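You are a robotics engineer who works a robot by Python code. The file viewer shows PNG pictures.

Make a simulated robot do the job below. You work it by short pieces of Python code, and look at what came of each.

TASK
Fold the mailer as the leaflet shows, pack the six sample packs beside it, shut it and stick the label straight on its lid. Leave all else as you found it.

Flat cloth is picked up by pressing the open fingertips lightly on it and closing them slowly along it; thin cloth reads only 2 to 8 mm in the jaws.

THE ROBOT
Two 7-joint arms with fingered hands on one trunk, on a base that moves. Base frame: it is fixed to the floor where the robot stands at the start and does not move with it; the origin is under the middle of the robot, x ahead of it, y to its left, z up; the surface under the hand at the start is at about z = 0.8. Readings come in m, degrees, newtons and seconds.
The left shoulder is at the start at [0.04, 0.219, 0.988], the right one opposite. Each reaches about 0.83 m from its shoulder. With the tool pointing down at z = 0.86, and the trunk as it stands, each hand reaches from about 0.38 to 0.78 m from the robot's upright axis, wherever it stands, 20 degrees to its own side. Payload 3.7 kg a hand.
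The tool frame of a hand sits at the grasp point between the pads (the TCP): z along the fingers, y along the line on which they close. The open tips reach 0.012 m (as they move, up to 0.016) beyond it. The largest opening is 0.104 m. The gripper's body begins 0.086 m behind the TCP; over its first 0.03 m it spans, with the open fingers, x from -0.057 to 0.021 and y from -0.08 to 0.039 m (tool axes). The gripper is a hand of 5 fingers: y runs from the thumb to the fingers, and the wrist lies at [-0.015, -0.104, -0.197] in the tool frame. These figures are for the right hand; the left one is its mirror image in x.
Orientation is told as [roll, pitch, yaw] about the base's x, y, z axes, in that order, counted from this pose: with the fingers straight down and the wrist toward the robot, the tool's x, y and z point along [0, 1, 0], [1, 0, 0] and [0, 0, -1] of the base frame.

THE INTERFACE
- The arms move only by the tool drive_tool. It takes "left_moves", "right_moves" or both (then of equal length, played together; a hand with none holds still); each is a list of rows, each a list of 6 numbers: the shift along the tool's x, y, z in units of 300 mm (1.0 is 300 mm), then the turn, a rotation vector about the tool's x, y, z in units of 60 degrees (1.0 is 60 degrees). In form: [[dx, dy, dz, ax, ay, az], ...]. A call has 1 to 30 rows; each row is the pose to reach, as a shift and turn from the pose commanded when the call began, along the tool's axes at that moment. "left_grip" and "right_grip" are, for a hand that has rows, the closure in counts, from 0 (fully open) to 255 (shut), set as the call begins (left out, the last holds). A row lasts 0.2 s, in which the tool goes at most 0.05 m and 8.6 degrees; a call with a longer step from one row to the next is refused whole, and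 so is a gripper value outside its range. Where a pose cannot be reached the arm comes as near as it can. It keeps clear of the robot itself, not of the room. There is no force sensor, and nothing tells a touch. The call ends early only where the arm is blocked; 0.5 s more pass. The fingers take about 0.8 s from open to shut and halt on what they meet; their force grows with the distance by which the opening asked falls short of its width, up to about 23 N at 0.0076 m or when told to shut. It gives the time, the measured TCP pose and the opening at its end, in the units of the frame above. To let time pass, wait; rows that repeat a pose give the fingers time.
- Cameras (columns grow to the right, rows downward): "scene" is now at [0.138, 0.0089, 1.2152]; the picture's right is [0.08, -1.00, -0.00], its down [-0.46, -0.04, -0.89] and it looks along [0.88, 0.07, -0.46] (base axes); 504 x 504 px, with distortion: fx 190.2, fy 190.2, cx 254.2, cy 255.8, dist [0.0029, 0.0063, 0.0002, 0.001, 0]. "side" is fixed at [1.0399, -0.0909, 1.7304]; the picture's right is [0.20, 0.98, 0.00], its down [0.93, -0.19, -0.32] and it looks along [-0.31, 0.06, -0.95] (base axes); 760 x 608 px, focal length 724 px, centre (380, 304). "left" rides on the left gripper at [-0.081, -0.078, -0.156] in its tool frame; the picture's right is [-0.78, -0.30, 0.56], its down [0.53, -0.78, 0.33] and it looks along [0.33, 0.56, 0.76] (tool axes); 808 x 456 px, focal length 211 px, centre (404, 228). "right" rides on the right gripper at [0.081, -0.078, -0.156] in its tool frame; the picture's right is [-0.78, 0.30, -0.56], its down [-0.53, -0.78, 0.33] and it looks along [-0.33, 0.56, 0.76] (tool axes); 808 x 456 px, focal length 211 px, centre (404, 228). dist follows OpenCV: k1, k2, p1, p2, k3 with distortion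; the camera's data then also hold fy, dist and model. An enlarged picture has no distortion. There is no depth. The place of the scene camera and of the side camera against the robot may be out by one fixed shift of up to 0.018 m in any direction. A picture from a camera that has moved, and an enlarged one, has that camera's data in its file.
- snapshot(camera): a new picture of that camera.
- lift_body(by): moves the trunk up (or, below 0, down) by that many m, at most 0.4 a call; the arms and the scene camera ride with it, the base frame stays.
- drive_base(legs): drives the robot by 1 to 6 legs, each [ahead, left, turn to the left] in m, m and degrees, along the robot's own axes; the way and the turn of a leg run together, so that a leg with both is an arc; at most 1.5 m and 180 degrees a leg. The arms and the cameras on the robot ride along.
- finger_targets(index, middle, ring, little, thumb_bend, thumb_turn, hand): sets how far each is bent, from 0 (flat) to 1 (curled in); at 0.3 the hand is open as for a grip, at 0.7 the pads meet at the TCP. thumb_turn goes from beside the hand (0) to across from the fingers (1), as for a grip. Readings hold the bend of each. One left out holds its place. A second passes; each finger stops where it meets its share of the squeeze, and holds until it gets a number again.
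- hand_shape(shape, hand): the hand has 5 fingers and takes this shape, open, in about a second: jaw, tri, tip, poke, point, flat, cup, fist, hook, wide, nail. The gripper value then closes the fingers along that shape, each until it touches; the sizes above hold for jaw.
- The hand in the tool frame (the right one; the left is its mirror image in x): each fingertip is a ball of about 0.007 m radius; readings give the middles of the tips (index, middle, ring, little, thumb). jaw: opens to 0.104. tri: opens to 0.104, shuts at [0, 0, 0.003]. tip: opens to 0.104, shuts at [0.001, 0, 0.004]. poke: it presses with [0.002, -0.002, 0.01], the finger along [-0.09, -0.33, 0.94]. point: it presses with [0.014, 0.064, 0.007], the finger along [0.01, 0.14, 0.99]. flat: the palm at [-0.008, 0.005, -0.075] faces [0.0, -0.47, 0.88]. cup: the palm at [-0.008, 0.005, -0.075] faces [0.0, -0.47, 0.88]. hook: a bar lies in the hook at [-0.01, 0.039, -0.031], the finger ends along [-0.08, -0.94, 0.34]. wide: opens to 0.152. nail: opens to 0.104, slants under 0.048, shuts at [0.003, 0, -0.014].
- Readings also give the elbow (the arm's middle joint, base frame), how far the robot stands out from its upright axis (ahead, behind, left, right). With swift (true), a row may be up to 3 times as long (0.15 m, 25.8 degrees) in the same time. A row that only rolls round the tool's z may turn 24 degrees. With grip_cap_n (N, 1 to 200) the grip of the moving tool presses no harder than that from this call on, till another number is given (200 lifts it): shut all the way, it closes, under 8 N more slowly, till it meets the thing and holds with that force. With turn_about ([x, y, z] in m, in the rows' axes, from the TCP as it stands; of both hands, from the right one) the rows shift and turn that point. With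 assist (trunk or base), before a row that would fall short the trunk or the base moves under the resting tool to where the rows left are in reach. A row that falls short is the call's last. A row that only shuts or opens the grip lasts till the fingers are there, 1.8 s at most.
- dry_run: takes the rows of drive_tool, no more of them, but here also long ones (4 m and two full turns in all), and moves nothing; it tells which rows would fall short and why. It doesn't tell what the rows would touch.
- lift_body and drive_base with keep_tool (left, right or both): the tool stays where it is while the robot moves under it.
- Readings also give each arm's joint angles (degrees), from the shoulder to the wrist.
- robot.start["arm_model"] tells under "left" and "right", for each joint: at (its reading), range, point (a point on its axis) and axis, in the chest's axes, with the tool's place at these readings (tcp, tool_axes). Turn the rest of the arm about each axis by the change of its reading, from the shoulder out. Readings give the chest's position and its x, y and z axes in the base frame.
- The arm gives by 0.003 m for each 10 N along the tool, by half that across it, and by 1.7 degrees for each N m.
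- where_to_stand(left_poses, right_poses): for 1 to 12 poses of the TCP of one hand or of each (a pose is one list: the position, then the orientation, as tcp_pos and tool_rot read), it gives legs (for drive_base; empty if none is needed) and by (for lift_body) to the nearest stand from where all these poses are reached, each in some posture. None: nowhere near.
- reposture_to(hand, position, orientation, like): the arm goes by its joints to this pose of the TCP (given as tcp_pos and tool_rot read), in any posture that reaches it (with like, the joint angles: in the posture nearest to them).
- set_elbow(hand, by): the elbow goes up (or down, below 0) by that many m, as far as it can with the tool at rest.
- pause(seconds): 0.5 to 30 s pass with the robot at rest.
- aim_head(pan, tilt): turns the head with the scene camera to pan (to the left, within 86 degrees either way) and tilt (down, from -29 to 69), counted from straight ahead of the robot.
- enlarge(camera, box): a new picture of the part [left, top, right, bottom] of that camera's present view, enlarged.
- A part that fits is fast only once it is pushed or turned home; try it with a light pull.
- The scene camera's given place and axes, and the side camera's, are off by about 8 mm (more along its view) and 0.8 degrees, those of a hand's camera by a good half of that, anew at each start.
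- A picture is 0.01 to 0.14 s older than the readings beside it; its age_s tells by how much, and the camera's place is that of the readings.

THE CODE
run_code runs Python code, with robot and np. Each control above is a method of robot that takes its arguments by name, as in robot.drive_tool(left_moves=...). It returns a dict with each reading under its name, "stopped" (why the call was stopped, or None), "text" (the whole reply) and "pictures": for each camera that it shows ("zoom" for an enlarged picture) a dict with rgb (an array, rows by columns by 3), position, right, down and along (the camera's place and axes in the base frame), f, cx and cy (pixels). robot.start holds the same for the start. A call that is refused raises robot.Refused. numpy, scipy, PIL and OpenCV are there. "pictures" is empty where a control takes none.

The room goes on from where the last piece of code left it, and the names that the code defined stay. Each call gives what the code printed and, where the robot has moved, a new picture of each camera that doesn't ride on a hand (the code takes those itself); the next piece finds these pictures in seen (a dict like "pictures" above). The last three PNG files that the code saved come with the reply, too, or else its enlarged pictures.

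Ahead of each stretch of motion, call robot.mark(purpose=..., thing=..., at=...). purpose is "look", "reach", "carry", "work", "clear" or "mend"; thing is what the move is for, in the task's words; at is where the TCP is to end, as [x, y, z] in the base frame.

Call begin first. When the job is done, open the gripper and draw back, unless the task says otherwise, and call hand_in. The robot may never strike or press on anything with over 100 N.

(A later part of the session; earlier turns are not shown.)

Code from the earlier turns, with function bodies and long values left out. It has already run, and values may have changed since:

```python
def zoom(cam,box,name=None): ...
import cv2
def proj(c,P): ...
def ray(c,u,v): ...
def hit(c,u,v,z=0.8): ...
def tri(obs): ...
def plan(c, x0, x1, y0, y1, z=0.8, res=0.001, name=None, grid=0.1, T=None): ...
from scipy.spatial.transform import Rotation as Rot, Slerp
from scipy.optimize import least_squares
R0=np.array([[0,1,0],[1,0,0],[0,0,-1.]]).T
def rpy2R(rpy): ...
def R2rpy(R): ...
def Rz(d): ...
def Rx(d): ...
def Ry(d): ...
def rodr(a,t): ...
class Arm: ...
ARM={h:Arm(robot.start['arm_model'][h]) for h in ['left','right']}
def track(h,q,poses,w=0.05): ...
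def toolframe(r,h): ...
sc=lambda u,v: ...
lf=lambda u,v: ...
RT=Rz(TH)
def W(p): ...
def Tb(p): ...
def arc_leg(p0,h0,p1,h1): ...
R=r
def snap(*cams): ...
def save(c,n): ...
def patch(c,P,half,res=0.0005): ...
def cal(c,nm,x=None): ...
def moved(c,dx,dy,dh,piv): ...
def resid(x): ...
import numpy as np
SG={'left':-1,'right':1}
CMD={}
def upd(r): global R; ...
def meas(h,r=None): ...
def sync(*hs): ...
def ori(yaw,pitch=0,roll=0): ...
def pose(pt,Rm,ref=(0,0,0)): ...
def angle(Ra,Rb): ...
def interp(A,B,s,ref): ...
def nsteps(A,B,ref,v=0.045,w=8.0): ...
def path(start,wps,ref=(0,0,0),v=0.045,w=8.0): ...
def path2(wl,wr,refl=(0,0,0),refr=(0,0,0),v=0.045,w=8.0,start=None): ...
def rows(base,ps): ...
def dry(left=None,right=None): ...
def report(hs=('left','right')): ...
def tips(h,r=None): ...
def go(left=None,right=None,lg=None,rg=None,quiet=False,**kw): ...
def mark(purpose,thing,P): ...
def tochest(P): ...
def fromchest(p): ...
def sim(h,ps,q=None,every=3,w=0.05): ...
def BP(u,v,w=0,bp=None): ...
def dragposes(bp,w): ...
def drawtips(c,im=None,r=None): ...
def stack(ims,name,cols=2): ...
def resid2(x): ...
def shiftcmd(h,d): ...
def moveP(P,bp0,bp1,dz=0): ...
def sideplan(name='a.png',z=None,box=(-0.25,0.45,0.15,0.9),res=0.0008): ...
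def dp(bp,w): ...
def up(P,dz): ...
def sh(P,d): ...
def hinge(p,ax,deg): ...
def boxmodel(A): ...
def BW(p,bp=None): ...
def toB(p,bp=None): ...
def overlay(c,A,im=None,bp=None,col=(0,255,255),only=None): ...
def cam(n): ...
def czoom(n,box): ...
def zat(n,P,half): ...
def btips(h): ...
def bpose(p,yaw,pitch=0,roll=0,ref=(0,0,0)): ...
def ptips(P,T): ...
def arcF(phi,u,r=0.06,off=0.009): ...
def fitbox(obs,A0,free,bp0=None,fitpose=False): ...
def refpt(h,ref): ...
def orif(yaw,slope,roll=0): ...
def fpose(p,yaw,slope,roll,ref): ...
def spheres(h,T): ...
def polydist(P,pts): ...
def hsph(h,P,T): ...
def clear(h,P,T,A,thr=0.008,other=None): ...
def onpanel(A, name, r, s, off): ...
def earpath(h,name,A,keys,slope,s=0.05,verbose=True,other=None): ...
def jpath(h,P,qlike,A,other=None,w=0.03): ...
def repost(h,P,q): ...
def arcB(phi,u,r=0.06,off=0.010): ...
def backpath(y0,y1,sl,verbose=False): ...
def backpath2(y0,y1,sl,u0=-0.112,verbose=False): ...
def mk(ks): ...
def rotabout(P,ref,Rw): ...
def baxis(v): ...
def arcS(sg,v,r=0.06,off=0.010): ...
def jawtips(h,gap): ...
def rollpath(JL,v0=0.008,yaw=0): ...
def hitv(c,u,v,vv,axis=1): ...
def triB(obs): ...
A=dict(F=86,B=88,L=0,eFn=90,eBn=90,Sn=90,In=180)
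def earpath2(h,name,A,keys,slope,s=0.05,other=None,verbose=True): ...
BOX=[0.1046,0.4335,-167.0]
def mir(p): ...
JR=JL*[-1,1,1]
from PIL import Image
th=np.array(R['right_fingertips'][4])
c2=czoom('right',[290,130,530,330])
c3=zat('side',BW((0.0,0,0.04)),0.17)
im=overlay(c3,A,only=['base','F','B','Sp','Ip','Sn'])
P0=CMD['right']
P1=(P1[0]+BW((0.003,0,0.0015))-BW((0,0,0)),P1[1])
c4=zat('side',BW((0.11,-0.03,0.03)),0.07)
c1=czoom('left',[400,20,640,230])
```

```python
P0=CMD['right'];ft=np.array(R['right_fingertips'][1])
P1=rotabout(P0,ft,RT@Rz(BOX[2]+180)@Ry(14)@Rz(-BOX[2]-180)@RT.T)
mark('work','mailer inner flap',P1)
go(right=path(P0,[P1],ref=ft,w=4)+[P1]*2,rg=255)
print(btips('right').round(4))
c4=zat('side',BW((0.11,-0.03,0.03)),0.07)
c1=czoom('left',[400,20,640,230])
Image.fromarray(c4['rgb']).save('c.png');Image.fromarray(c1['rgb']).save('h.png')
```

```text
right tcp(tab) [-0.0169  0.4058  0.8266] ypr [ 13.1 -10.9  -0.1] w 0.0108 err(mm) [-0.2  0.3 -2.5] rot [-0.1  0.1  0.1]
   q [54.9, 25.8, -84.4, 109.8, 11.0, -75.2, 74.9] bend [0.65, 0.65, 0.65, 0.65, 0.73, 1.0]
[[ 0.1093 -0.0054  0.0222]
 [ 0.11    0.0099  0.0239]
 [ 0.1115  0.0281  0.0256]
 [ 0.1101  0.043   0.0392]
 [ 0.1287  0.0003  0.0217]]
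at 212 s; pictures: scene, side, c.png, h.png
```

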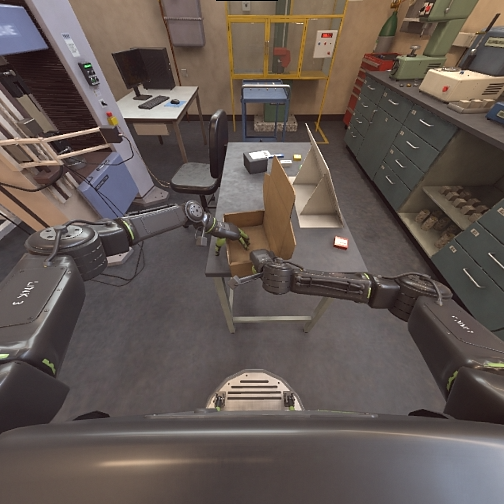

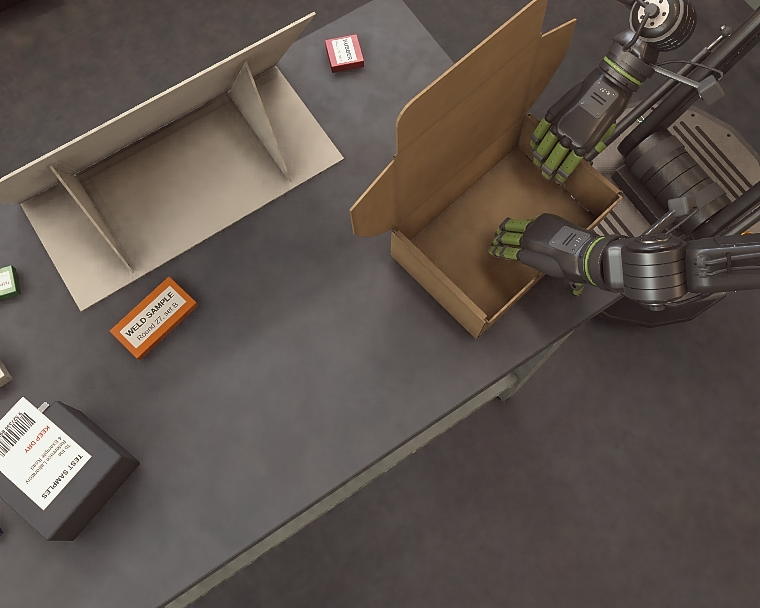

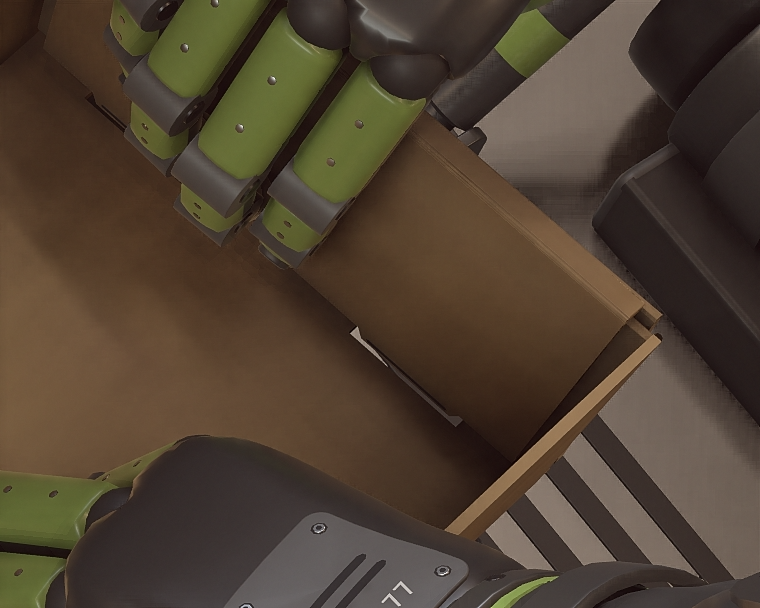

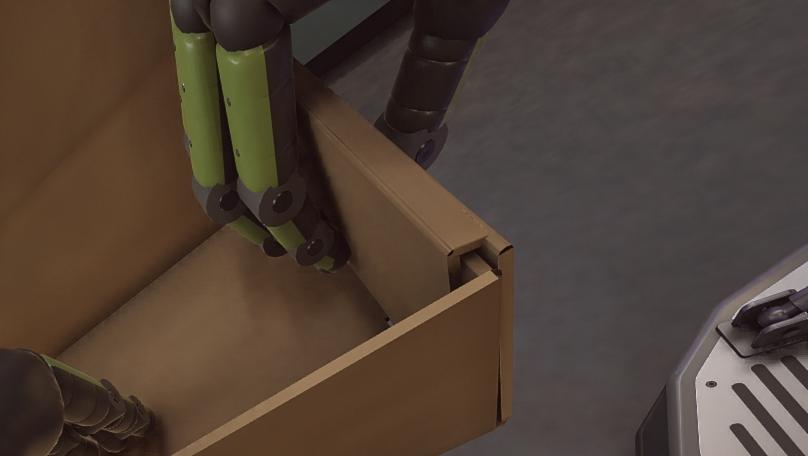

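```python
P0=CMD['right'];th=np.array(R['right_fingertips'][4])
P1=rotabout(P0,th,RT@Rz(BOX[2]+180)@Ry(14)@Rz(-BOX[2]-180)@RT.T)
P1=up(P1,-0.003)
mark('work','mailer inner flap',P1)
go(right=path(P0,[P1],ref=th,w=5)+[P1])
print(btips('right').round(4))
c4=zat('side',BW((0.11,-0.03,0.03)),0.07)
c1=czoom('left',[400,20,640,230])
Image.fromarray(c4['rgb']).save('c.png');Image.fromarray(c1['rgb']).save('h.png')
```

```text
right tcp(tab) [-0.0163  0.406   0.8261] ypr [13.1  2.8  0.1] w 0.0102 err(mm) [0.1 0.4 1. ] rot [ 0.1 -0.2  0.1]
   q [60.0, 22.7, -81.5, 102.4, 31.1, -77.5, 67.0] bend [0.65, 0.67, 0.67, 0.68, 0.71, 1.0]
[[ 0.1097 -0.0066  0.0196]
 [ 0.1108  0.0105  0.0208]
 [ 0.1104  0.0274  0.0235]
 [ 0.1112  0.0418  0.0344]
 [ 0.129  -0.0004  0.0222]]
at 214 s; pictures: scene, side, c.png, h.png
```

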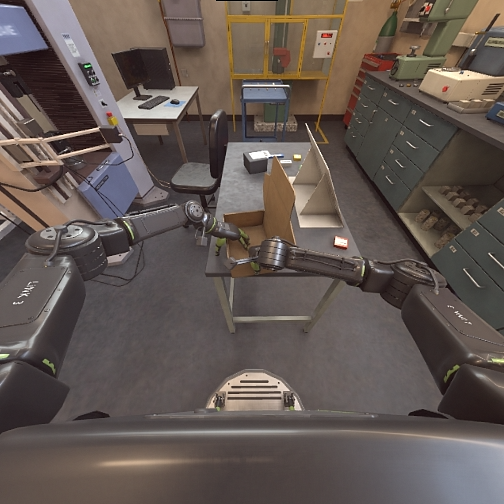

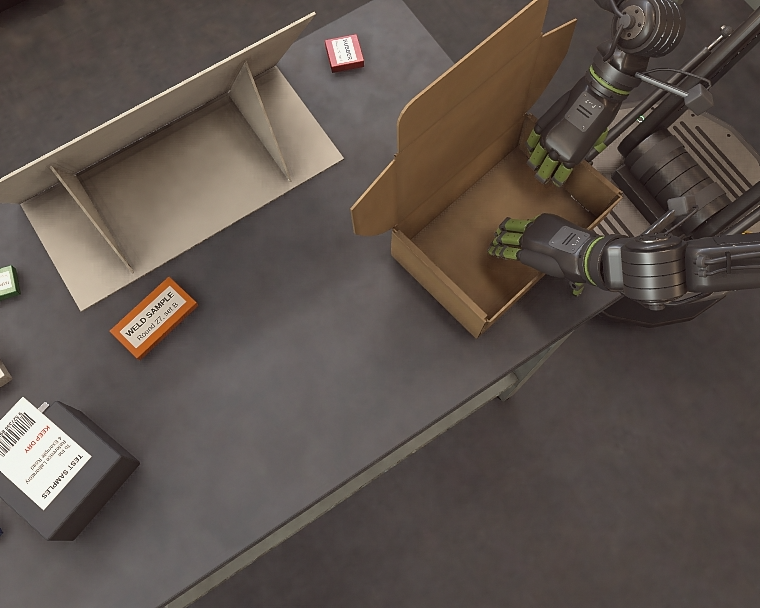

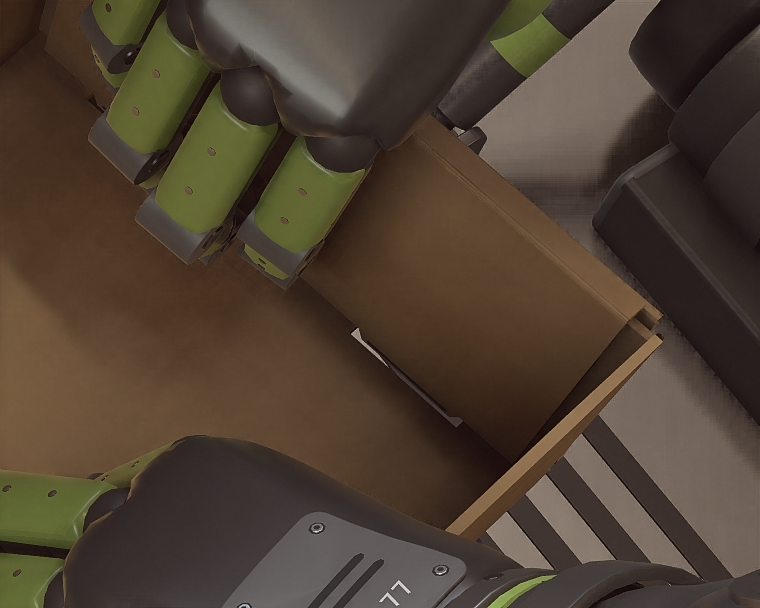

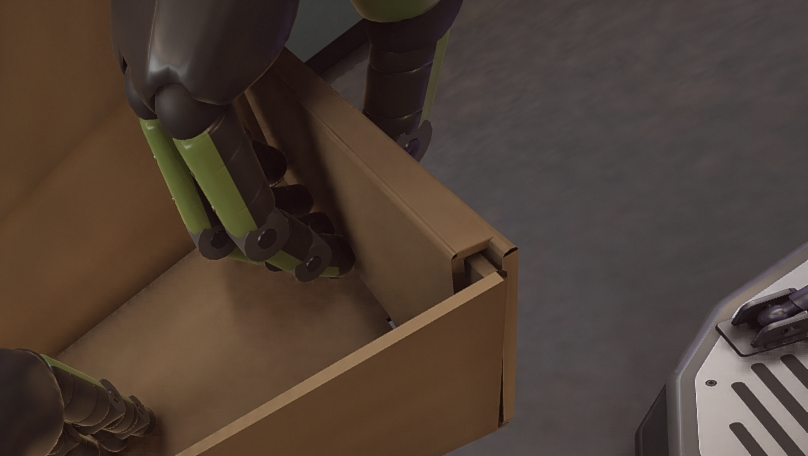

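```python
A.update(Ip=180,Sp=90)
c3=zat('side',BW((0.0,0,0.04)),0.17)
im=overlay(c3,A,only=['base','F','B','Sp','Sn'])
Image.fromarray(np.hstack([c3['rgb'],im])).save('s.png')
cr=zat('side',W([0.13,0.05,0.81]),0.05)
cs=zat('scene',W([0.13,0.05,0.81]),0.05)
im=np.zeros((608,760+504,3),np.uint8);im[:,:760]=cr['rgb'];im[:cs['rgb'].shape[0],760:760+cs['rgb'].shape[1]]=cs['rgb']
Image.fromarray(im).save('c.png')
cp=zat('scene',W([0.78,0.22,0.81]),0.25)
Image.fromarray(cp['rgb']).resize((1008,1008),Image.LANCZOS).save('h.png')
```

```text
at 217 s; pictures: s.png, c.png, h.png
```

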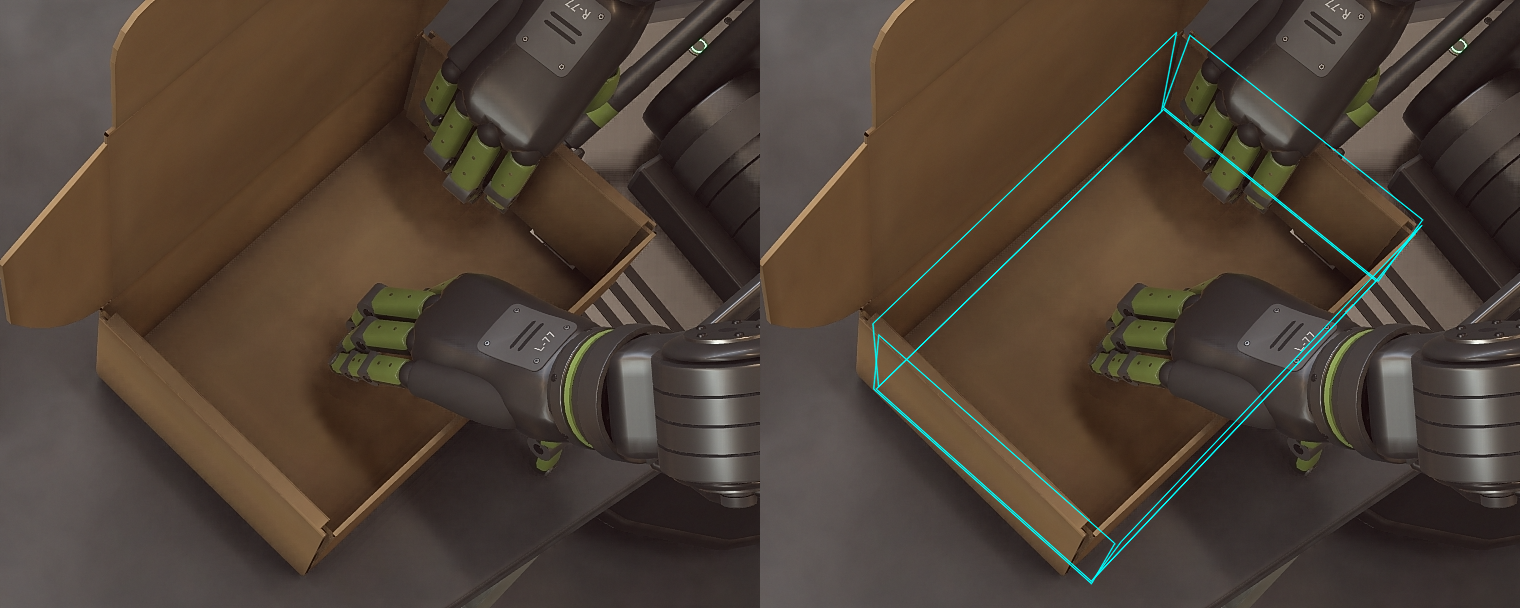

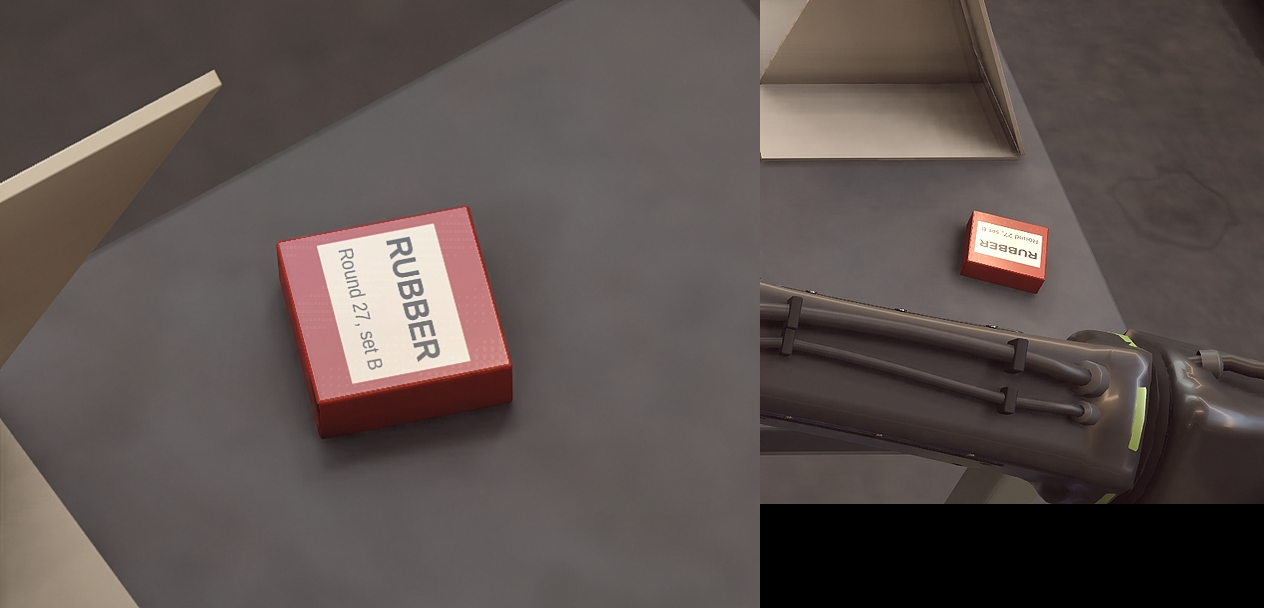

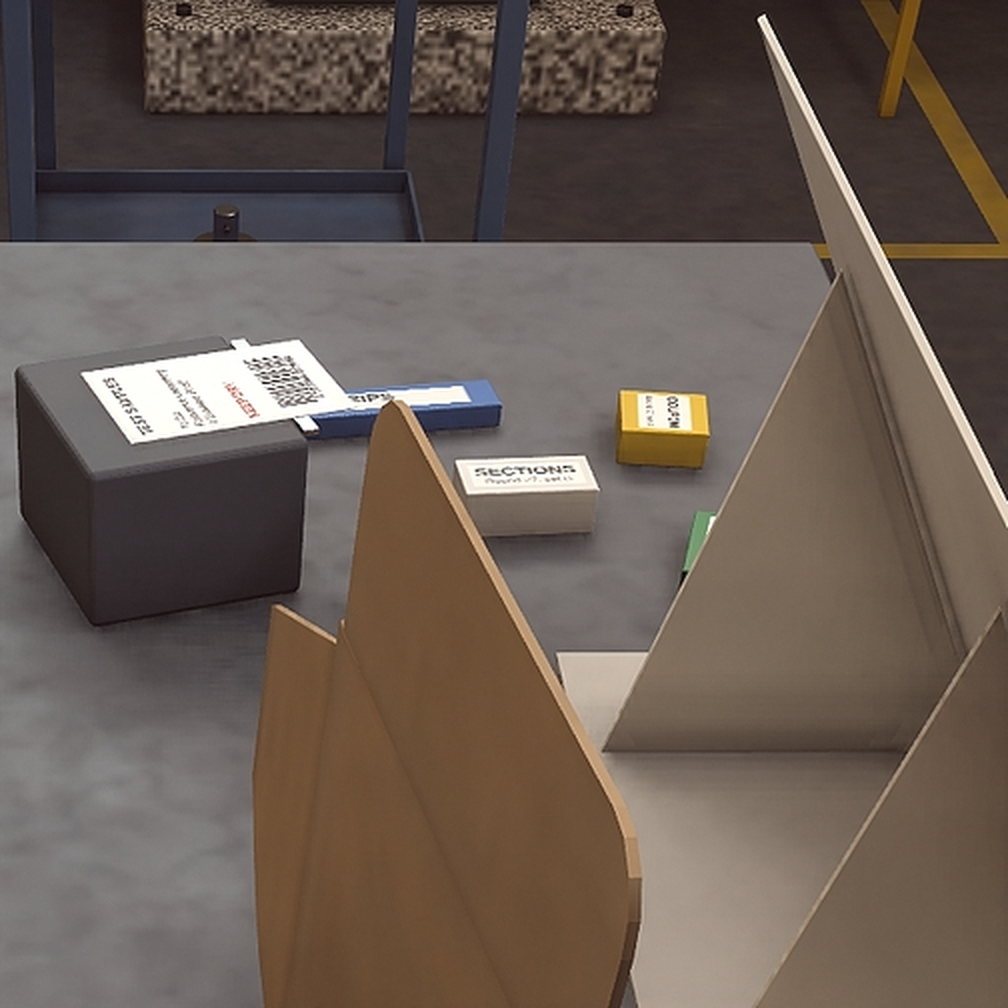

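```python
def fitB(obs,x0=None):
    def res(x): return np.concatenate([(proj(c,BW(p,x))[0]-np.array(px))/c['f']*np.linalg.norm(BW(p,x)-c['position'])*1000 for c,px,p in obs])
    s=least_squares(res,np.array(BOX if x0 is None else x0,float),x_scale=[0.01,0.01,3]);print('res mm',s.fun.round(1));return [float(v) for v in s.x]
bp=fitB([(c3,(97,372),(-.1295,.083,-.002)),(c3,(305,574),(-.1295,-.083,-.002)),(c3,(657,224),(.1295,-.083,.077)),(c3,(430,30),(.1295,.083,.077)),(c3,(99,312),(-.1295,.083,.077))])
print(bp)
def cub(x):
    a,b,y,L,Wd,H=x;Rm=Rz(y)
    return np.array([W(np.array([a,b,0.8])+Rm@np.array([sx*L/2,sy*Wd/2,z*H])) for z in (0,1) for sx,sy in((-1,-1),(1,-1),(1,1),(-1,1))])
def fitcub(obs,x0):
    x=np.array(x0,float)
    for it in range(3):
        idx=[]
        for c,px,top in obs:
            q=proj(c,cub(x))[4*top:4*top+4];idx.append(4*top+np.linalg.norm(q-np.array(px),axis=1).argmin())
        def res(x): 
            C=cub(x);return np.concatenate([(proj(c,C[i])[0]-np.array(px))/c['f']*np.linalg.norm(C[i]-c['position'])*1000 for (c,px,top),i in zip(obs,idx)]+[(x[3:]-np.array(x0[3:]))*5])
        s=least_squares(res,x,x_scale=[.01,.01,10,.01,.01,.01]);x=s.x
    print('res',s.fun.round(1));return x
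def drawcub(c,x,im=None,col=(0,255,255)):
    im=c['rgb'].copy() if im is None else im;q=proj(c,cub(x))
    for i,j in [(0,1),(1,2),(2,3),(3,0),(4,5),(5,6),(6,7),(7,4),(0,4),(1,5),(2,6),(3,7)]:
        cv2.line(im,tuple(np.int32(q[i]*16-8)),tuple(np.int32(q[j]*16-8)),col,1,cv2.LINE_AA,4)
    return im
PK={}
PK['red']=fitcub([(cr,(277,242),1),(cr,(468,206),1),(cr,(512,364),1),(cr,(317,402),1),(cr,(322,437),0),(cr,(512,400),0)],[0.13,0.05,-15,0.05,0.05,0.02])
print(PK['red'].round(4))
h2=lambda u,v:(u/2,v/2)
PK['yellow']=fitcub([(cp,h2(621,390),1),(cp,h2(706,393),1),(cp,h2(711,433),1),(cp,h2(620,432),1),(cp,h2(616,463),0),(cp,h2(704,468),0)],[0.87,0.12,0,0.07,0.05,0.025])
PK['beige']=fitcub([(cp,h2(455,459),1),(cp,h2(586,455),1),(cp,h2(600,489),1),(cp,h2(464,495),1),(cp,h2(594,530),0)],[0.78,0.21,0,0.05,0.08,0.03])
print(PK)
co=zat('side',W([0.57,0.27,0.81]),0.06);cg=czoom('side',[0,230,230,414])
Image.fromarray(np.hstack([co['rgb'],cg['rgb']])).save('s.png')
im=drawcub(cs,PK['red']);Image.fromarray(im).save('c.png')
```

```text
res mm [ 0.1 -0.4 -1.2  0.1 -1.3 -0.8  1.4 -0.5  1.   1.7]
[0.10736016872525155, 0.4253568568785841, -169.89349013838472]
res [ 0.   0.1  0.  -0.1 -0.1  0.   0.3 -0.  -0.3  0.1  0.  -0.  -0.  -0.
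 -0. ]
[  0.1297   0.055  -19.689    0.0495   0.0488   0.0143]
res [-0.9 -0.5  0.2  0.5 -0.3  1.1  0.9 -1.1  0.1  0.1  0.  -0.1 -0.1 -0.
 -0. ]
res [-0.6  0.1  0.2  0.   0.   0.5  0.6 -0.5 -0.2 -0.  -0.1 -0.1 -0. ]
{'red': array([  0.1297,   0.055 , -19.689 ,   0.0495,   0.0488,   0.0143]), 'yellow': array([ 0.8644,  0.1291, -6.0007,  0.0466,  0.0464,  0.0173]), 'beige': array([0.7884, 0.2109, 4.0617, 0.0366, 0.069 , 0.0206])}
at 219 s; pictures: s.png, c.png
```

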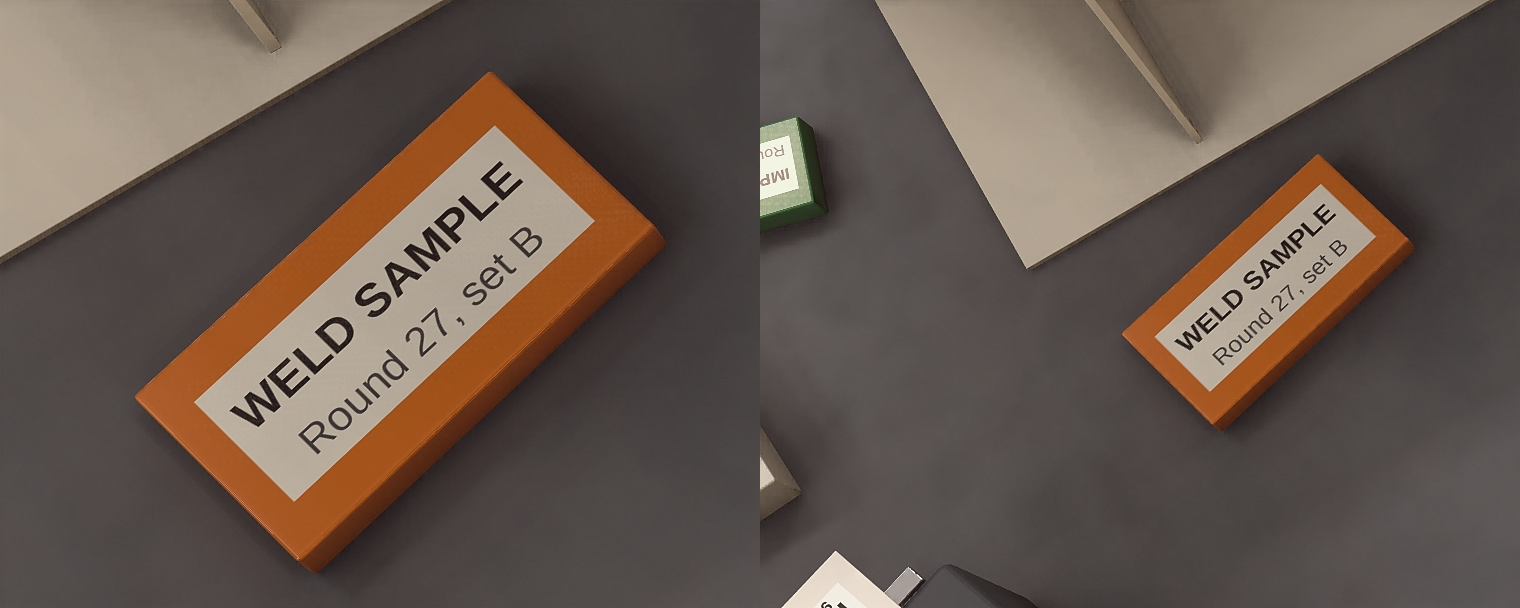

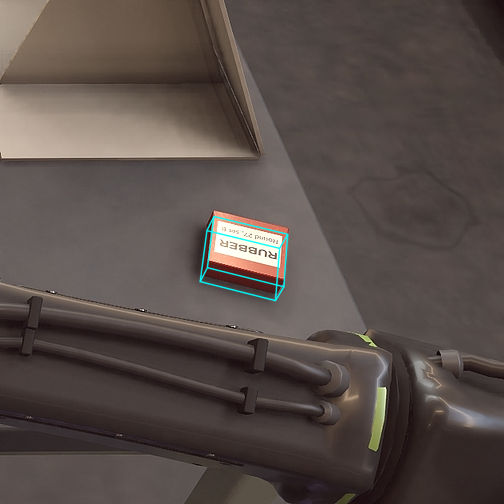

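```python
BOX=bp
PK['orange']=fitcub([(co,(135,397),1),(co,(490,71),1),(co,(655,227),1),(co,(300,559),1),(co,(665,243),0),(co,(315,573),0)],[0.57,0.27,13,0.10,0.05,0.02])
print(PK['orange'].round(4))
print([Tb(hit(cg,u-760,v,0.817)).round(4) for u,v in[(797,117),(812,202),(760,216),(760,126)]])
print(ARM['left'].rng, ARM['right'].rng)
def chest_at(st):
    # st=(a,b,heading in table frame,chest z)
    C=RT@Rz(st[2]);return W([st[0],st[1],st[3]])+C@np.array([0.005,0.002,0]),C
def ikat(h,P,st,q0,w=0.05):
    p,C=chest_at(st);return ARM[h].ik(C.T@(P[0]-p),C.T@P[1],q0,w=w,it=120)
QL=np.array([55,-20,-85,100,20,-70,-60.]);print(R['left_joint angles'],R['right_joint angles'],robot.start['left_joint angles'],robot.start['right_joint angles'])
```

```text
res [ 0.1 -0.1  0.   0.1 -0.2 -0.  -0.1  0.3  0.1 -0.1  0.1 -0.1  0.   0.
 -0. ]
[ 0.5677  0.273  14.1157  0.1048  0.0546  0.0113]
[array([0.6941, 0.1068, 0.817 ]), array([0.7043, 0.1441, 0.817 ]), array([0.7243, 0.1383, 0.817 ]), array([0.7084, 0.1023, 0.817 ])]
[[ -66.  170.]
 [ -23.  147.]
 [-147.  147.]
 [   2.  144.]
 [-164.  164.]
 [-115.  115.]
 [-172.  172.]] [[ -66.  170.]
 [ -23.  147.]
 [-147.  147.]
 [   2.  144.]
 [-164.  164.]
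 [-115.  115.]
 [-172.  172.]]
[77.4, 25.6, -100.8, 59.5, 123.2, -44.2, -60.4] [60.0, 22.7, -81.5, 102.4, 31.1, -77.5, 67.0] [82.9, 43.7, -40.2, 114.5, 66.6, -115.2, 51.8] [94.1, 48.6, -44.9, 113.0, -103.5, 115.0, -127.1]
at 219 s; pictures: none, as the robot has not moved
```

```python
def best(h,P,st,q0s):
    out=[]
    for q0 in q0s:
        q,ep,er=ikat(h,P,st,q0)
        out.append((ep+er/1000,q,ep,er))
    return min(out,key=lambda x:x[0])
QLs=[np.array([60,25,-85,100,30,-70,-60.]),np.array([70,20,-60,60,90,-50,-20.])]
def test(st,items):
    print('stand',st)
    for n,h,P in items:
        e,q,ep,er=best(h,P,st,QLs if h=='left' else [q*np.array([1,1,1,1,1,1,-1]) for q in QLs])
        p,C=chest_at(st);PP=ARM[h].fk(q,True)[2]
        print('  %-10s'%n,h,q.round(0),'elbow',Tb(p+C@PP[3]).round(2),'' if ep<0.002 and er<1 else 'FAIL %.3f %.1f'%(ep,er))
def tp(a,b,z,yaw,pitch=0,roll=0): return pose([a,b,z],ori(yaw,pitch,roll))
items=[('yellow','left',tp(0.864,0.129,0.812,-96)),('green','left',tp(0.727,0.117,0.812,-105)),('beige','left',tp(0.788,0.211,0.812,-86)),('blue','left',tp(0.89,0.27,0.812,-175)),('orange','left',tp(0.568,0.273,0.812,-76)),('orange','right',tp(0.568,0.273,0.812,-76)),
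('box-u','left',tp(0.33,0.44,0.815,-90)),('box+u','left',tp(0.22,0.44,0.815,-90)),('box+u hi','left',tp(0.22,0.46,0.95,-90)),('box-u','right',tp(0.33,0.44,0.815,-90))]
for st in [(0.55,0.86,-90,1.17),(0.55,0.86,-90,1.10),(0.58,0.86,-100,1.14)]: test(st,items)
print(R['chest position'],Tb(fromchest(ARM['left'].fk(np.array(R['left_joint angles']),True)[2][1])))
```

```text
stand (0.55, 0.86, -90, 1.17)
  yellow     left [ 72.  16. -70.  12.  82. -40. -17.] elbow [0.84 0.52 1.08] FAIL 0.007 0.3
  green      left [ 71.   8. -73.  19.  75. -40.  -7.] elbow [0.8  0.51 1.08] FAIL 0.018 0.1
  beige      left [ 46.  24. -37.  69.  25. -66.  28.] elbow [0.89 0.59 0.98] 
  blue       left [  69.   26.  -51.   13.   93.  -87. -106.] elbow [0.9  0.54 1.08] FAIL 0.005 0.4
  orange     left [ 61.   9. -75.  73.  24. -81.  77.] elbow [0.8  0.54 1.02] 
  orange     right [ 64.  12. -81.  74.  36. -62.  54.] elbow [0.28 0.53 1.04] 
  box-u      left [ 60. -21. -90.  68.  23. -89.  90.] elbow [0.64 0.57 1.03] 
  box+u      left [ 54. -21. -82.  60.  14. -95.  90.] elbow [0.64 0.58 1.  ] FAIL 0.160 14.4
  box+u hi   left [ 88. -21. -94.  69.  58. -95. 111.] elbow [0.64 0.53 1.16] FAIL 0.143 21.3
  box-u      right [ 52.  62. -81. 126.  25. -67.  75.] elbow [0.06 0.68 1.07] 
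stand (0.55, 0.86, -90, 1.1)
  yellow     left [ 76.  23. -68.  26.  73. -49.  -6.] elbow [0.88 0.52 1.04] 
  green      left [ 78.   8. -70.  18.  74. -48.  -8.] elbow [0.8  0.5  1.04] 
  beige      left [ 51.  26. -36.  75.  28. -75.  28.] elbow [0.9  0.58 0.93] 
  blue       left [ 73.  33. -58.  27. 101. -90. -95.] elbow [0.93 0.55 1.03] 
  orange     left [ 69.  11. -76.  79.  31. -87.  78.] elbow [0.81 0.52 0.99] 
  orange     right [ 76.  15. -87.  79.  46. -65.  58.] elbow [0.27 0.51 1.03] 
  box-u      left [ 72. -21. -90.  74.  35. -94.  93.] elbow [0.64 0.54 1.01] 
  box+u      left [ 63. -21. -80.  70.  22. -94.  89.] elbow [0.64 0.56 0.97] FAIL 0.112 8.0
  box+u hi   left [102. -21. -91.  71.  66. -88. 106.] elbow [0.64 0.53 1.16] FAIL 0.104 13.9
  box-u      right [ 62.  65. -79. 132.  37. -74.  72.] elbow [0.05 0.68 1.03] 
stand (0.58, 0.86, -100, 1.14)
  yellow     left [ 67.  42. -68.  49.  66. -47.  12.] elbow [0.95 0.52 1.05] 
  green      left [ 70.  28. -72.  44.  64. -47.  13.] elbow [0.87 0.49 1.05] 
  beige      left [ 40.  36. -32.  84.  27. -74.  37.] elbow [0.94 0.57 0.95] 
  blue       left [ 58.  52. -54.  50. 106. -81. -86.] elbow [0.99 0.56 1.04] 
  orange     left [ 40.   4. -37.  84.  -5. -94.  56.] elbow [0.76 0.56 0.91] 
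  orange     right [ 68.   4. -81.  68.  41. -61.  46.] elbow [0.31 0.56 1.03] 
  box-u      left [ 59. -17. -80.  71.  18. -97.  88.] elbow [0.64 0.54 0.99] 
  box+u      left [ 60. -21. -79.  61.  18. -90.  90.] elbow [0.62 0.55 1.  ] FAIL 0.079 5.5
  box+u hi   left [ 92. -21. -91.  66.  57. -91. 104.] elbow [0.61 0.52 1.15] FAIL 0.076 8.4
  box-u      right [ 59.  54. -79. 120.  34. -67.  63.] elbow [0.09 0.73 1.04] 
[0.4449, 0.7138, 1.1746] [-0.4494  0.6298  1.1751]
at 219 s; pictures: none, as the robot has not moved
```

```python
BT=[0.365,0.43,-205.]
def bp_(p,yaw,pitch=0,roll=0,bp=None): return pose(BP(*p,bp=bp),ori(bp[2]+yaw,pitch,roll))
items=[('yellow','left',tp(0.864,0.129,0.812,-96)),('green','left',tp(0.727,0.117,0.812,-105)),('beige','left',tp(0.788,0.211,0.812,-86)),('blue','left',tp(0.89,0.27,0.812,-175)),('orange','left',tp(0.578,0.275,0.812,-76)),
('box-u','left',bp_((-0.055,0,0.012),90,bp=BT)),('box0','left',bp_((0.01,0,0.012),90,bp=BT)),('box+u','left',bp_((0.06,0,0.03),90,bp=BT)),('box+u hi','left',bp_((0.06,-0.02,0.13),90,bp=BT)),('box+u','right',bp_((0.058,0,0.012),90,bp=BT))]
for st in [(0.60,0.90,-115,1.14),(0.62,0.88,-120,1.14),(0.60,0.86,-120,1.16)]: test(st,items)
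```

```text
stand (0.6, 0.9, -115, 1.14)
  yellow     left [ 49.  55. -39.  54.  57. -52.  10.] elbow [0.94 0.52 1.02] 
  green      left [ 55.  40. -37.  51.  47. -56.   9.] elbow [0.87 0.49 1.01] 
  beige      left [ 54.  66. -65.  87.  44. -59.  60.] elbow [0.98 0.54 1.06] 
  blue       left [ 46.  69. -49.  54. 117. -76. -87.] elbow [1.   0.55 1.06] 
  orange     left [ 36.  18. -28.  90.  -1. -96.  58.] elbow [0.78 0.55 0.91] 
  box-u      left [ 36.   9. -43.  98.   6. -91.  44.] elbow [0.73 0.57 0.9 ] 
  box0       left [ 38.  -1. -46.  90.   1. -91.  46.] elbow [0.68 0.59 0.9 ] 
  box+u      left [ 65.   3. -79.  83.  28. -86.  75.] elbow [0.66 0.51 1.01] 
  box+u hi   left [ 77.   4. -77.  92.  40. -96.  78.] elbow [0.65 0.48 1.07] 
  box+u      right [ 62.  29. -78. 101.  31. -79.  72.] elbow [0.15 0.78 1.01] 
stand (0.62, 0.88, -120, 1.14)
  yellow     left [ 38.  67. -39.  69.  59. -50.  24.] elbow [0.99 0.51 1.04] 
  green      left [ 46.  49. -36.  66.  46. -58.  20.] elbow [0.91 0.47 1.  ] 
  beige      left [ 22.  65. -27.  97.  36. -68.  57.] elbow [1.   0.53 1.01] 
  blue       left [ 45.  84. -65.  68. 133. -63. -88.] elbow [1.04 0.54 1.11] 
  orange     left [ 56.  41. -66.  97.  28. -94.  92.] elbow [0.85 0.45 1.01] 
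  box-u      left [ 59.  25. -76. 102.  27. -87.  76.] elbow [0.76 0.45 0.99] 
  box0       left [ 60.  14. -77.  93.  25. -89.  78.] elbow [0.7  0.47 0.99] 
  box+u      left [ 64.   5. -78.  86.  27. -90.  79.] elbow [0.65 0.48 1.  ] 
  box+u hi   left [  50.   -9.  -46.   94.    1. -112.   51.] elbow [0.61 0.55 0.95] 
  box+u      right [ 62.  28. -79. 101.  32. -77.  68.] elbow [0.17 0.79 1.01] 
stand (0.6, 0.86, -120, 1.16)
  yellow     left [ 33.  72. -42.  72.  61. -44.  27.] elbow [0.99 0.5  1.07] 
  green      left [ 40.  54. -36.  71.  48. -55.  23.] elbow [0.92 0.47 1.02] 
  beige      left [ 43.  78. -64. 100.  40. -55.  73.] elbow [1.  0.5 1.1] 
  blue       left [ 42.  86. -69.  70. 139. -60. -94.] elbow [1.03 0.53 1.14] 
  orange     left [ 51.  44. -66. 102.  26. -94.  94.] elbow [0.85 0.44 1.01] 
  box-u      left [ 29.  13. -43. 107.   1. -94.  49.] elbow [0.74 0.54 0.89] 
  box0       left [ 56.  16. -77.  98.  21. -90.  80.] elbow [0.7  0.45 0.99] 
  box+u      left [ 35.  -5. -49.  92.  -7. -97.  52.] elbow [0.64 0.57 0.91] 
  box+u hi   left [  72.    7.  -77.  100.   36. -103.   85.] elbow [0.64 0.44 1.07] 
  box+u      right [ 59.  28. -81. 104.  28. -79.  72.] elbow [0.15 0.78 1.02]
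at 219 s; pictures: none, as the robot has not moved
```

```python
def stand():
    x,y,hd=R['robot x, y, heading'];p=Tb([x,y,0]);return np.array([p[0],p[1],hd+68.2])
print(stand(),np.degrees(np.arctan2(RT[1,0],RT[0,0])))
def carryP(P,S0,S1):
    # pose P riding with the base from stand S0 to S1
    Rm=RT@Rz(S1[2]-S0[2])@RT.T;o0=W([S0[0],S0[1],0]);o1=W([S1[0],S1[1],0]);return o1+Rm@(P[0]-o0),Rm@P[1]
def rpose(p,yaw,pitch=0,roll=0,S=None):
    S=stand() if S is None else S
    return pose(np.array([S[0],S[1],0])+Rz(S[2])@np.array(p),ori(S[2]+yaw,pitch,roll))
S0=stand();S1=np.array([-0.33,0.62,-20.])
Hf=moveP(CMD['right'],BOX,BT);H1=carryP(Hf,S1,S0)
print(Tb(Hf[0]),Tb(H1[0]),Rot.from_matrix(RT.T@H1[1]@R0.T).as_euler('ZYX',degrees=True))
Lup=up(CMD['left'],0.105);LT=rpose((0.44,0.30,0.99),-20)
pl=path(CMD['left'],[Lup,LT]);pr=path(CMD['right'],[(*up(CMD['right'],0.0005),0.01),H1],v=0.025,w=3)
print(len(pl),len(pr));sim('left',pl);sim('right',pr)
pr=[CMD['right']]*2+pr
dry(pl+[pl[-1]]*(len(pr)-len(pl)),pr+[pr[-1]]*(len(pl)-len(pr)))
```

```text
[-0.4934  0.4098  0.1   ] -68.2
[0.2524 0.485  0.8251] [0.0999 0.4832 0.8251] [-2.0065  3.     -0.    ]
10 7
0 [  80.   26. -100.   62.  120.  -48.  -55.] elbow [-0.16  0.75  1.12] wrist [0.08 0.6  1.04] 
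3 [ 88.  38. -96.  80. 110. -50. -35.] elbow [-0.19  0.81  1.16] wrist [0.04 0.63 1.12] 
6 [  94.   61. -100.  106.   89.  -47.    2.] elbow [-0.28  0.9   1.19] wrist [-0.06  0.7   1.15] 
9 [ 97.  81. -96. 122.  77. -57.  26.] elbow [-0.38  0.94  1.18] wrist [-0.15  0.76  1.19] 
0 [ 60.  22. -82. 102.  31. -77.  67.] elbow [-0.19  0.09  1.03] wrist [-0.1   0.37  1.03] 
3 [ 63.  11. -80.  83.  32. -77.  68.] elbow [-0.17  0.15  1.03] wrist [-0.05  0.42  1.03] 
6 [ 66.  -3. -79.  57.  32. -72.  67.] elbow [-0.16  0.23  1.05] wrist [0.01 0.47 1.03] 
DRY: every row is in reach
left fingertips at the last pose, as now bent (base frame): [[0.881, 0.366, 0.984], [0.898, 0.365, 0.983], [0.914, 0.365, 0.986], [0.93, 0.368, 1.006], [0.883, 0.482, 0.986]]
right fingertips at the last pose, as now bent (base frame): [[0.741, 0.184, 0.821], [0.725, 0.179, 0.822], [0.71, 0.174, 0.826], [0.696, 0.169, 0.836], [0.729, 0.2, 0.823]]
at 221 s; pictures: scene, side
```

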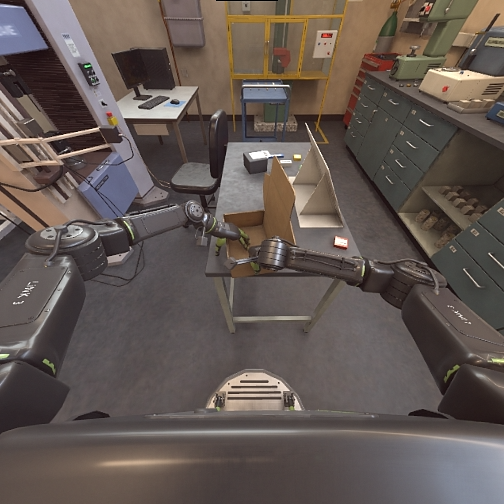

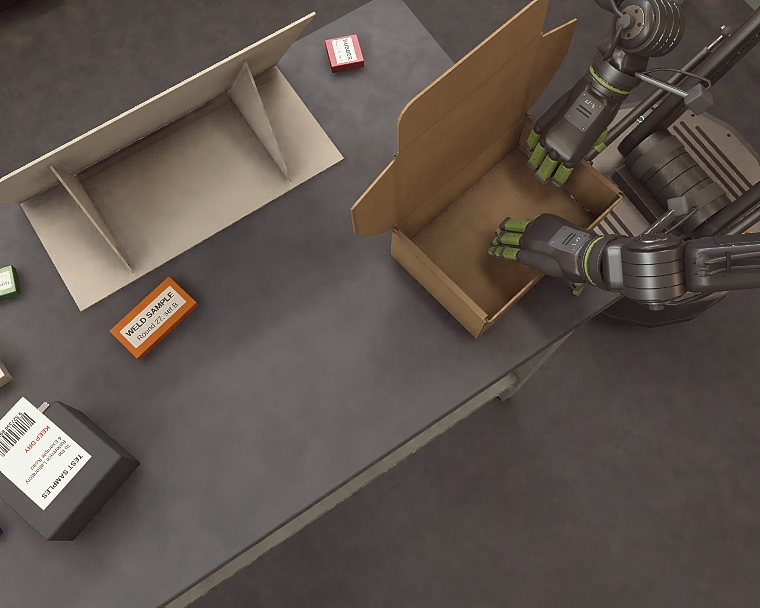

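```python
LT=rpose((0.50,0.30,0.97),-20,-15)
pl=path(CMD['left'],[Lup,LT]);pr=[CMD['right']]*4+path(CMD['right'],[(*up(CMD['right'],0.0005),0.01),H1],v=0.025,w=3)
n=max(len(pl),len(pr));pl+=[pl[-1]]*(n-len(pl));pr+=[pr[-1]]*(n-len(pr))
for a,b in zip(pl,pr): 
    s=clear('left',a,R['left_fingertips'],{},thr=-1,other=('right',b,R['right_fingertips']))
    if s: print(s)
mark('carry','mailer',H1)
go(left=pl,right=pr)
```

```text
left tcp(tab) [0.0041 0.7123 0.9653] ypr [-20.  -15.   -0.4] w 0.0956 err(mm) [-2.   1.6 -4.7] rot [-0.4  0.1 -0.2]
   q [106.1, 79.1, -116.8, 117.7, 59.6, -31.2, 35.9] bend [0.31, 0.3, 0.3, 0.3, 0.35, 0.97]
right tcp(tab) [0.1023 0.4842 0.8254] ypr [-2.   3.  -0.1] w 0.0091 err(mm) [2.4 1.  0.3] rot [-0.1  0.   0. ]
   q [67.0, -3.4, -79.9, 57.1, 33.5, -71.7, 67.3] bend [0.65, 0.67, 0.69, 0.68, 0.71, 1.0]
at 225 s; pictures: scene, side
```

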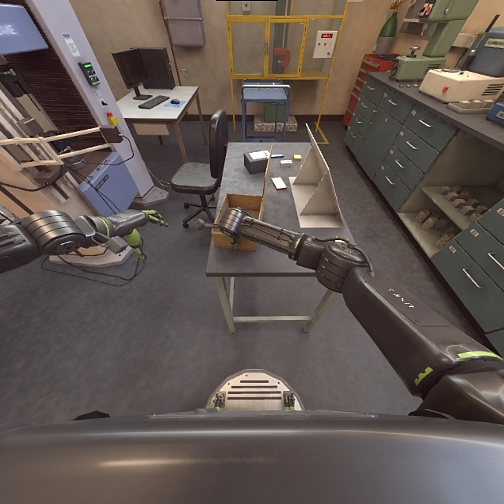

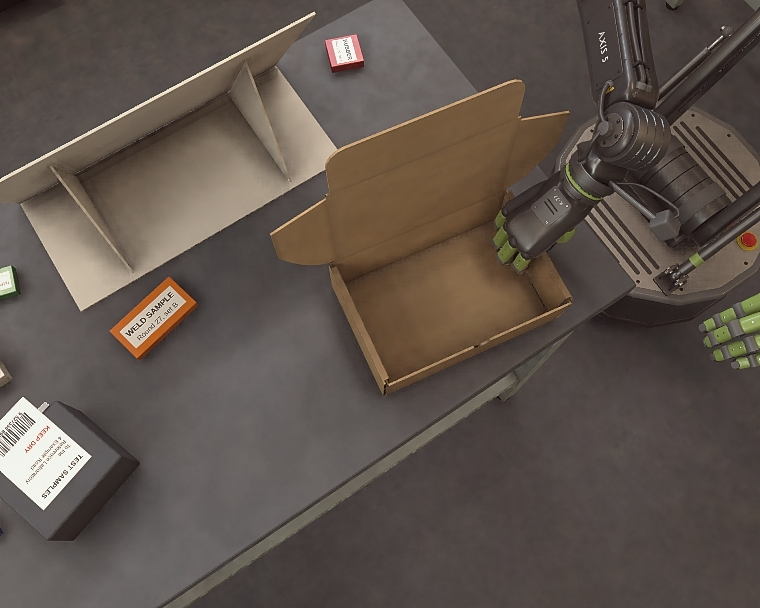

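```python
cS=cal(seen['side'],'side')
b1=fitB([(cS,(386,384),(-.1295,-.083,.077)),(cS,(571,300),(.1295,-.083,.077)),(cS,(331,266),(-.1295,.083,.077))],[0.23,0.47,-186]);print(b1)
BOX=b1
S0=stand()
# box pose after riding with the base to S1
d=S1[2]-S0[2];c=np.r_[S1[:2],0]+Rz(d)@np.r_[np.array(BOX[:2])-S0[:2],0];print('box after',c[:2],BOX[2]+d)
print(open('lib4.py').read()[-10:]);leg=arc_leg(S0[:2],S0[2],S1[:2],S1[2]);print(leg)
```

```text
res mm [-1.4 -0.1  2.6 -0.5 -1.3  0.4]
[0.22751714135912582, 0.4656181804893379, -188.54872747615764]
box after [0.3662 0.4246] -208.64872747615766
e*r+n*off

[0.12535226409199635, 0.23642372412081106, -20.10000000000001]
at 225 s; pictures: none, as the robot has not moved
```

```python
d=BT[2]-BOX[2]
o=np.r_[BT[:2],0]-Rz(d)@np.r_[np.array(BOX[:2])-S0[:2],0];S1=np.array([o[0],o[1],S0[2]+d]);print(S1)
leg=arc_leg(S0[:2],S0[2],S1[:2],S1[2]);print(leg)
mark('carry','mailer',carryP(CMD['right'],S0,S1))
r=upd(robot.drive_base(legs=[[float(x) for x in leg]]));print(r['stopped']);sync();report();print(stand(),R['chest position'])
```

```text
[ -0.3423   0.5807 -16.3513]
[0.12597835609041338, 0.19116312712322206, -16.451272523842363]
None
left tcp(tab) [0.2202 0.729  0.9654] ypr [-36.5 -15.   -0.5] w 0.0956 err(mm) [0. 0. 0.] rot [0. 0. 0.]
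   q [106.0, 79.1, -116.7, 117.9, 59.3, -31.3, 36.2] bend [0.31, 0.3, 0.3, 0.3, 0.35, 0.97]
right tcp(tab) [0.2504 0.485  0.8269] ypr [-18.5   3.   -0.1] w 0.0109 err(mm) [0. 0. 0.] rot [0. 0. 0.]
   q [66.9, -3.3, -79.9, 57.3, 33.4, -71.6, 67.4] bend [0.65, 0.67, 0.68, 0.68, 0.69, 1.0]
[ -0.3442   0.5816 -16.5   ] [0.6626, 0.6372, 1.1759]
at 227 s; pictures: scene, side
```

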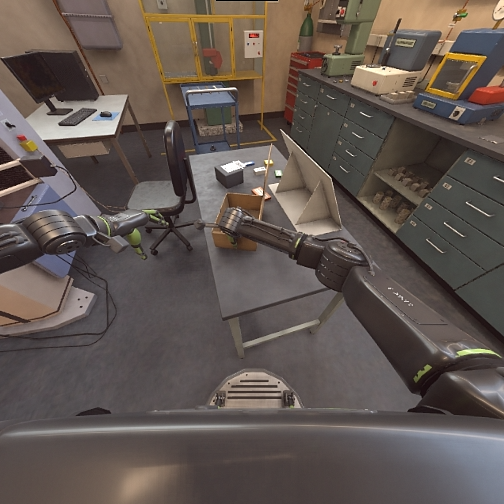

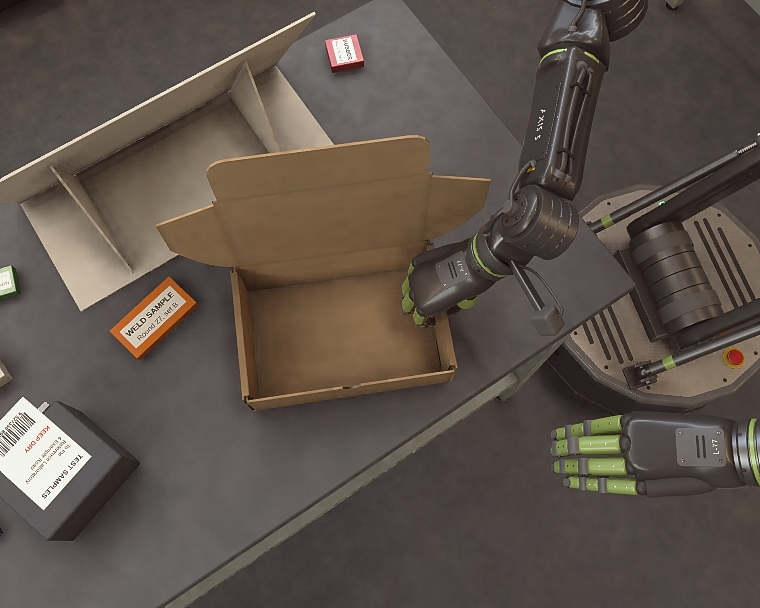

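```python
c3=zat('side',W([0.365,0.43,0.86]),0.2)
BOX=list(BT)
Image.fromarray(np.hstack([c3['rgb'],overlay(c3,A,only=['base','F','B','Sp','Sn','L','T','Wn','Wp'])])).save('s.png')
print(JR if 'JR' in globals() else None)
def jtips(h,gap):
    s=gap/0.104;T=np.array([[0.006,0.007,0.004],[-0.011,0.007,0.004],[-0.027,0.008,0],[-0.042,0.01,-0.012],[0,-0.008,0.003]])*(1-s)+s*np.array([[0.006,0.059,0.003],[-0.011,0.059,0.004],[-0.028,0.06,0],[-0.043,0.057,-0.019],[0,-0.06,0.002]])
    return T*np.array([SG[h],1,1])
def gcount(gap): return int(round(255*(1-gap/0.104)))
def packpose(h,x,yaw,off=0.008,z=0.813):
    Rm=ori(yaw);return pose([x[0],x[1],z],Rm,(-SG[h]*off,0,0))
G=packpose('right',PK['red'],PK['red'][2])
wps=[up(CMD['right'],0.075),bpose((0.24,0.0,0.105),180,0),tp(0.055,0.44,0.90,-25),tp(0.07,0.25,0.90,-22),up(G,0.05),(*G,0.025)]
pr=path(CMD['right'],wps)
for i,P in enumerate(pr):
    s=clear('right',P,jtips('right',0.072),A,thr=0.02)
    if s: print(i,s)
sim('right',pr);dry(right=pr)
```

```text
[[ 0.0063  0.0322  0.0037]
 [-0.0116  0.0317  0.0031]
 [-0.0274  0.0331  0.0008]
 [-0.0422  0.0353 -0.0117]
 [-0.0007 -0.033   0.0031]]
2 eBp:ringT 17,midT 19 | Sp:midT 10,idxT 10,ringT 14,idx 19 | Ip:midT 8,idxT 9,ringT 13,mid 17
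5 Wp:lit 19,litP 19
6 Wp:mid 19,midP 19
19 TABLE:midT 2
0 [ 70.  -2. -78.  60.  36. -76.  67.] elbow [-0.07  0.31  1.07] wrist [0.16 0.5  1.07] 
3 [ 72.   1. -80.  83.  35. -92.  83.] elbow [-0.07  0.29  1.08] wrist [0.08 0.54 1.11] 
6 [  71.   15.  -85.  111.   35. -102.   96.] elbow [-0.1   0.22  1.08] wrist [-0.02  0.5   1.1 ] 
9 [ 73.  36. -87. 122.  37. -92.  92.] elbow [-0.16  0.13  1.1 ] wrist [-0.04  0.39  1.1 ] 
12 [ 73.  54. -86. 118.  41. -75.  76.] elbow [-0.24  0.07  1.12] wrist [-0.03  0.28  1.1 ] 
15 [ 72.  59. -84.  98.  49. -57.  55.] elbow [-0.27  0.06  1.12] wrist [0.   0.16 1.08] 
18 [ 69.  55. -84.  78.  58. -44.  37.] elbow [-0.26  0.07  1.11] wrist [0.03 0.08 1.04] 
19 [ 66.  54. -84.  75.  57. -42.  38.] elbow [-0.25  0.08  1.1 ] wrist [0.03 0.08 1.01] 
DRY: every row is in reach
right fingertips at the last pose, as now bent (base frame): [[0.358, -0.004, 0.809], [0.341, -0.004, 0.81], [0.325, -0.004, 0.813], [0.31, -0.004, 0.824], [0.351, 0.014, 0.81]]
at 230 s; pictures: scene, side, s.png
```

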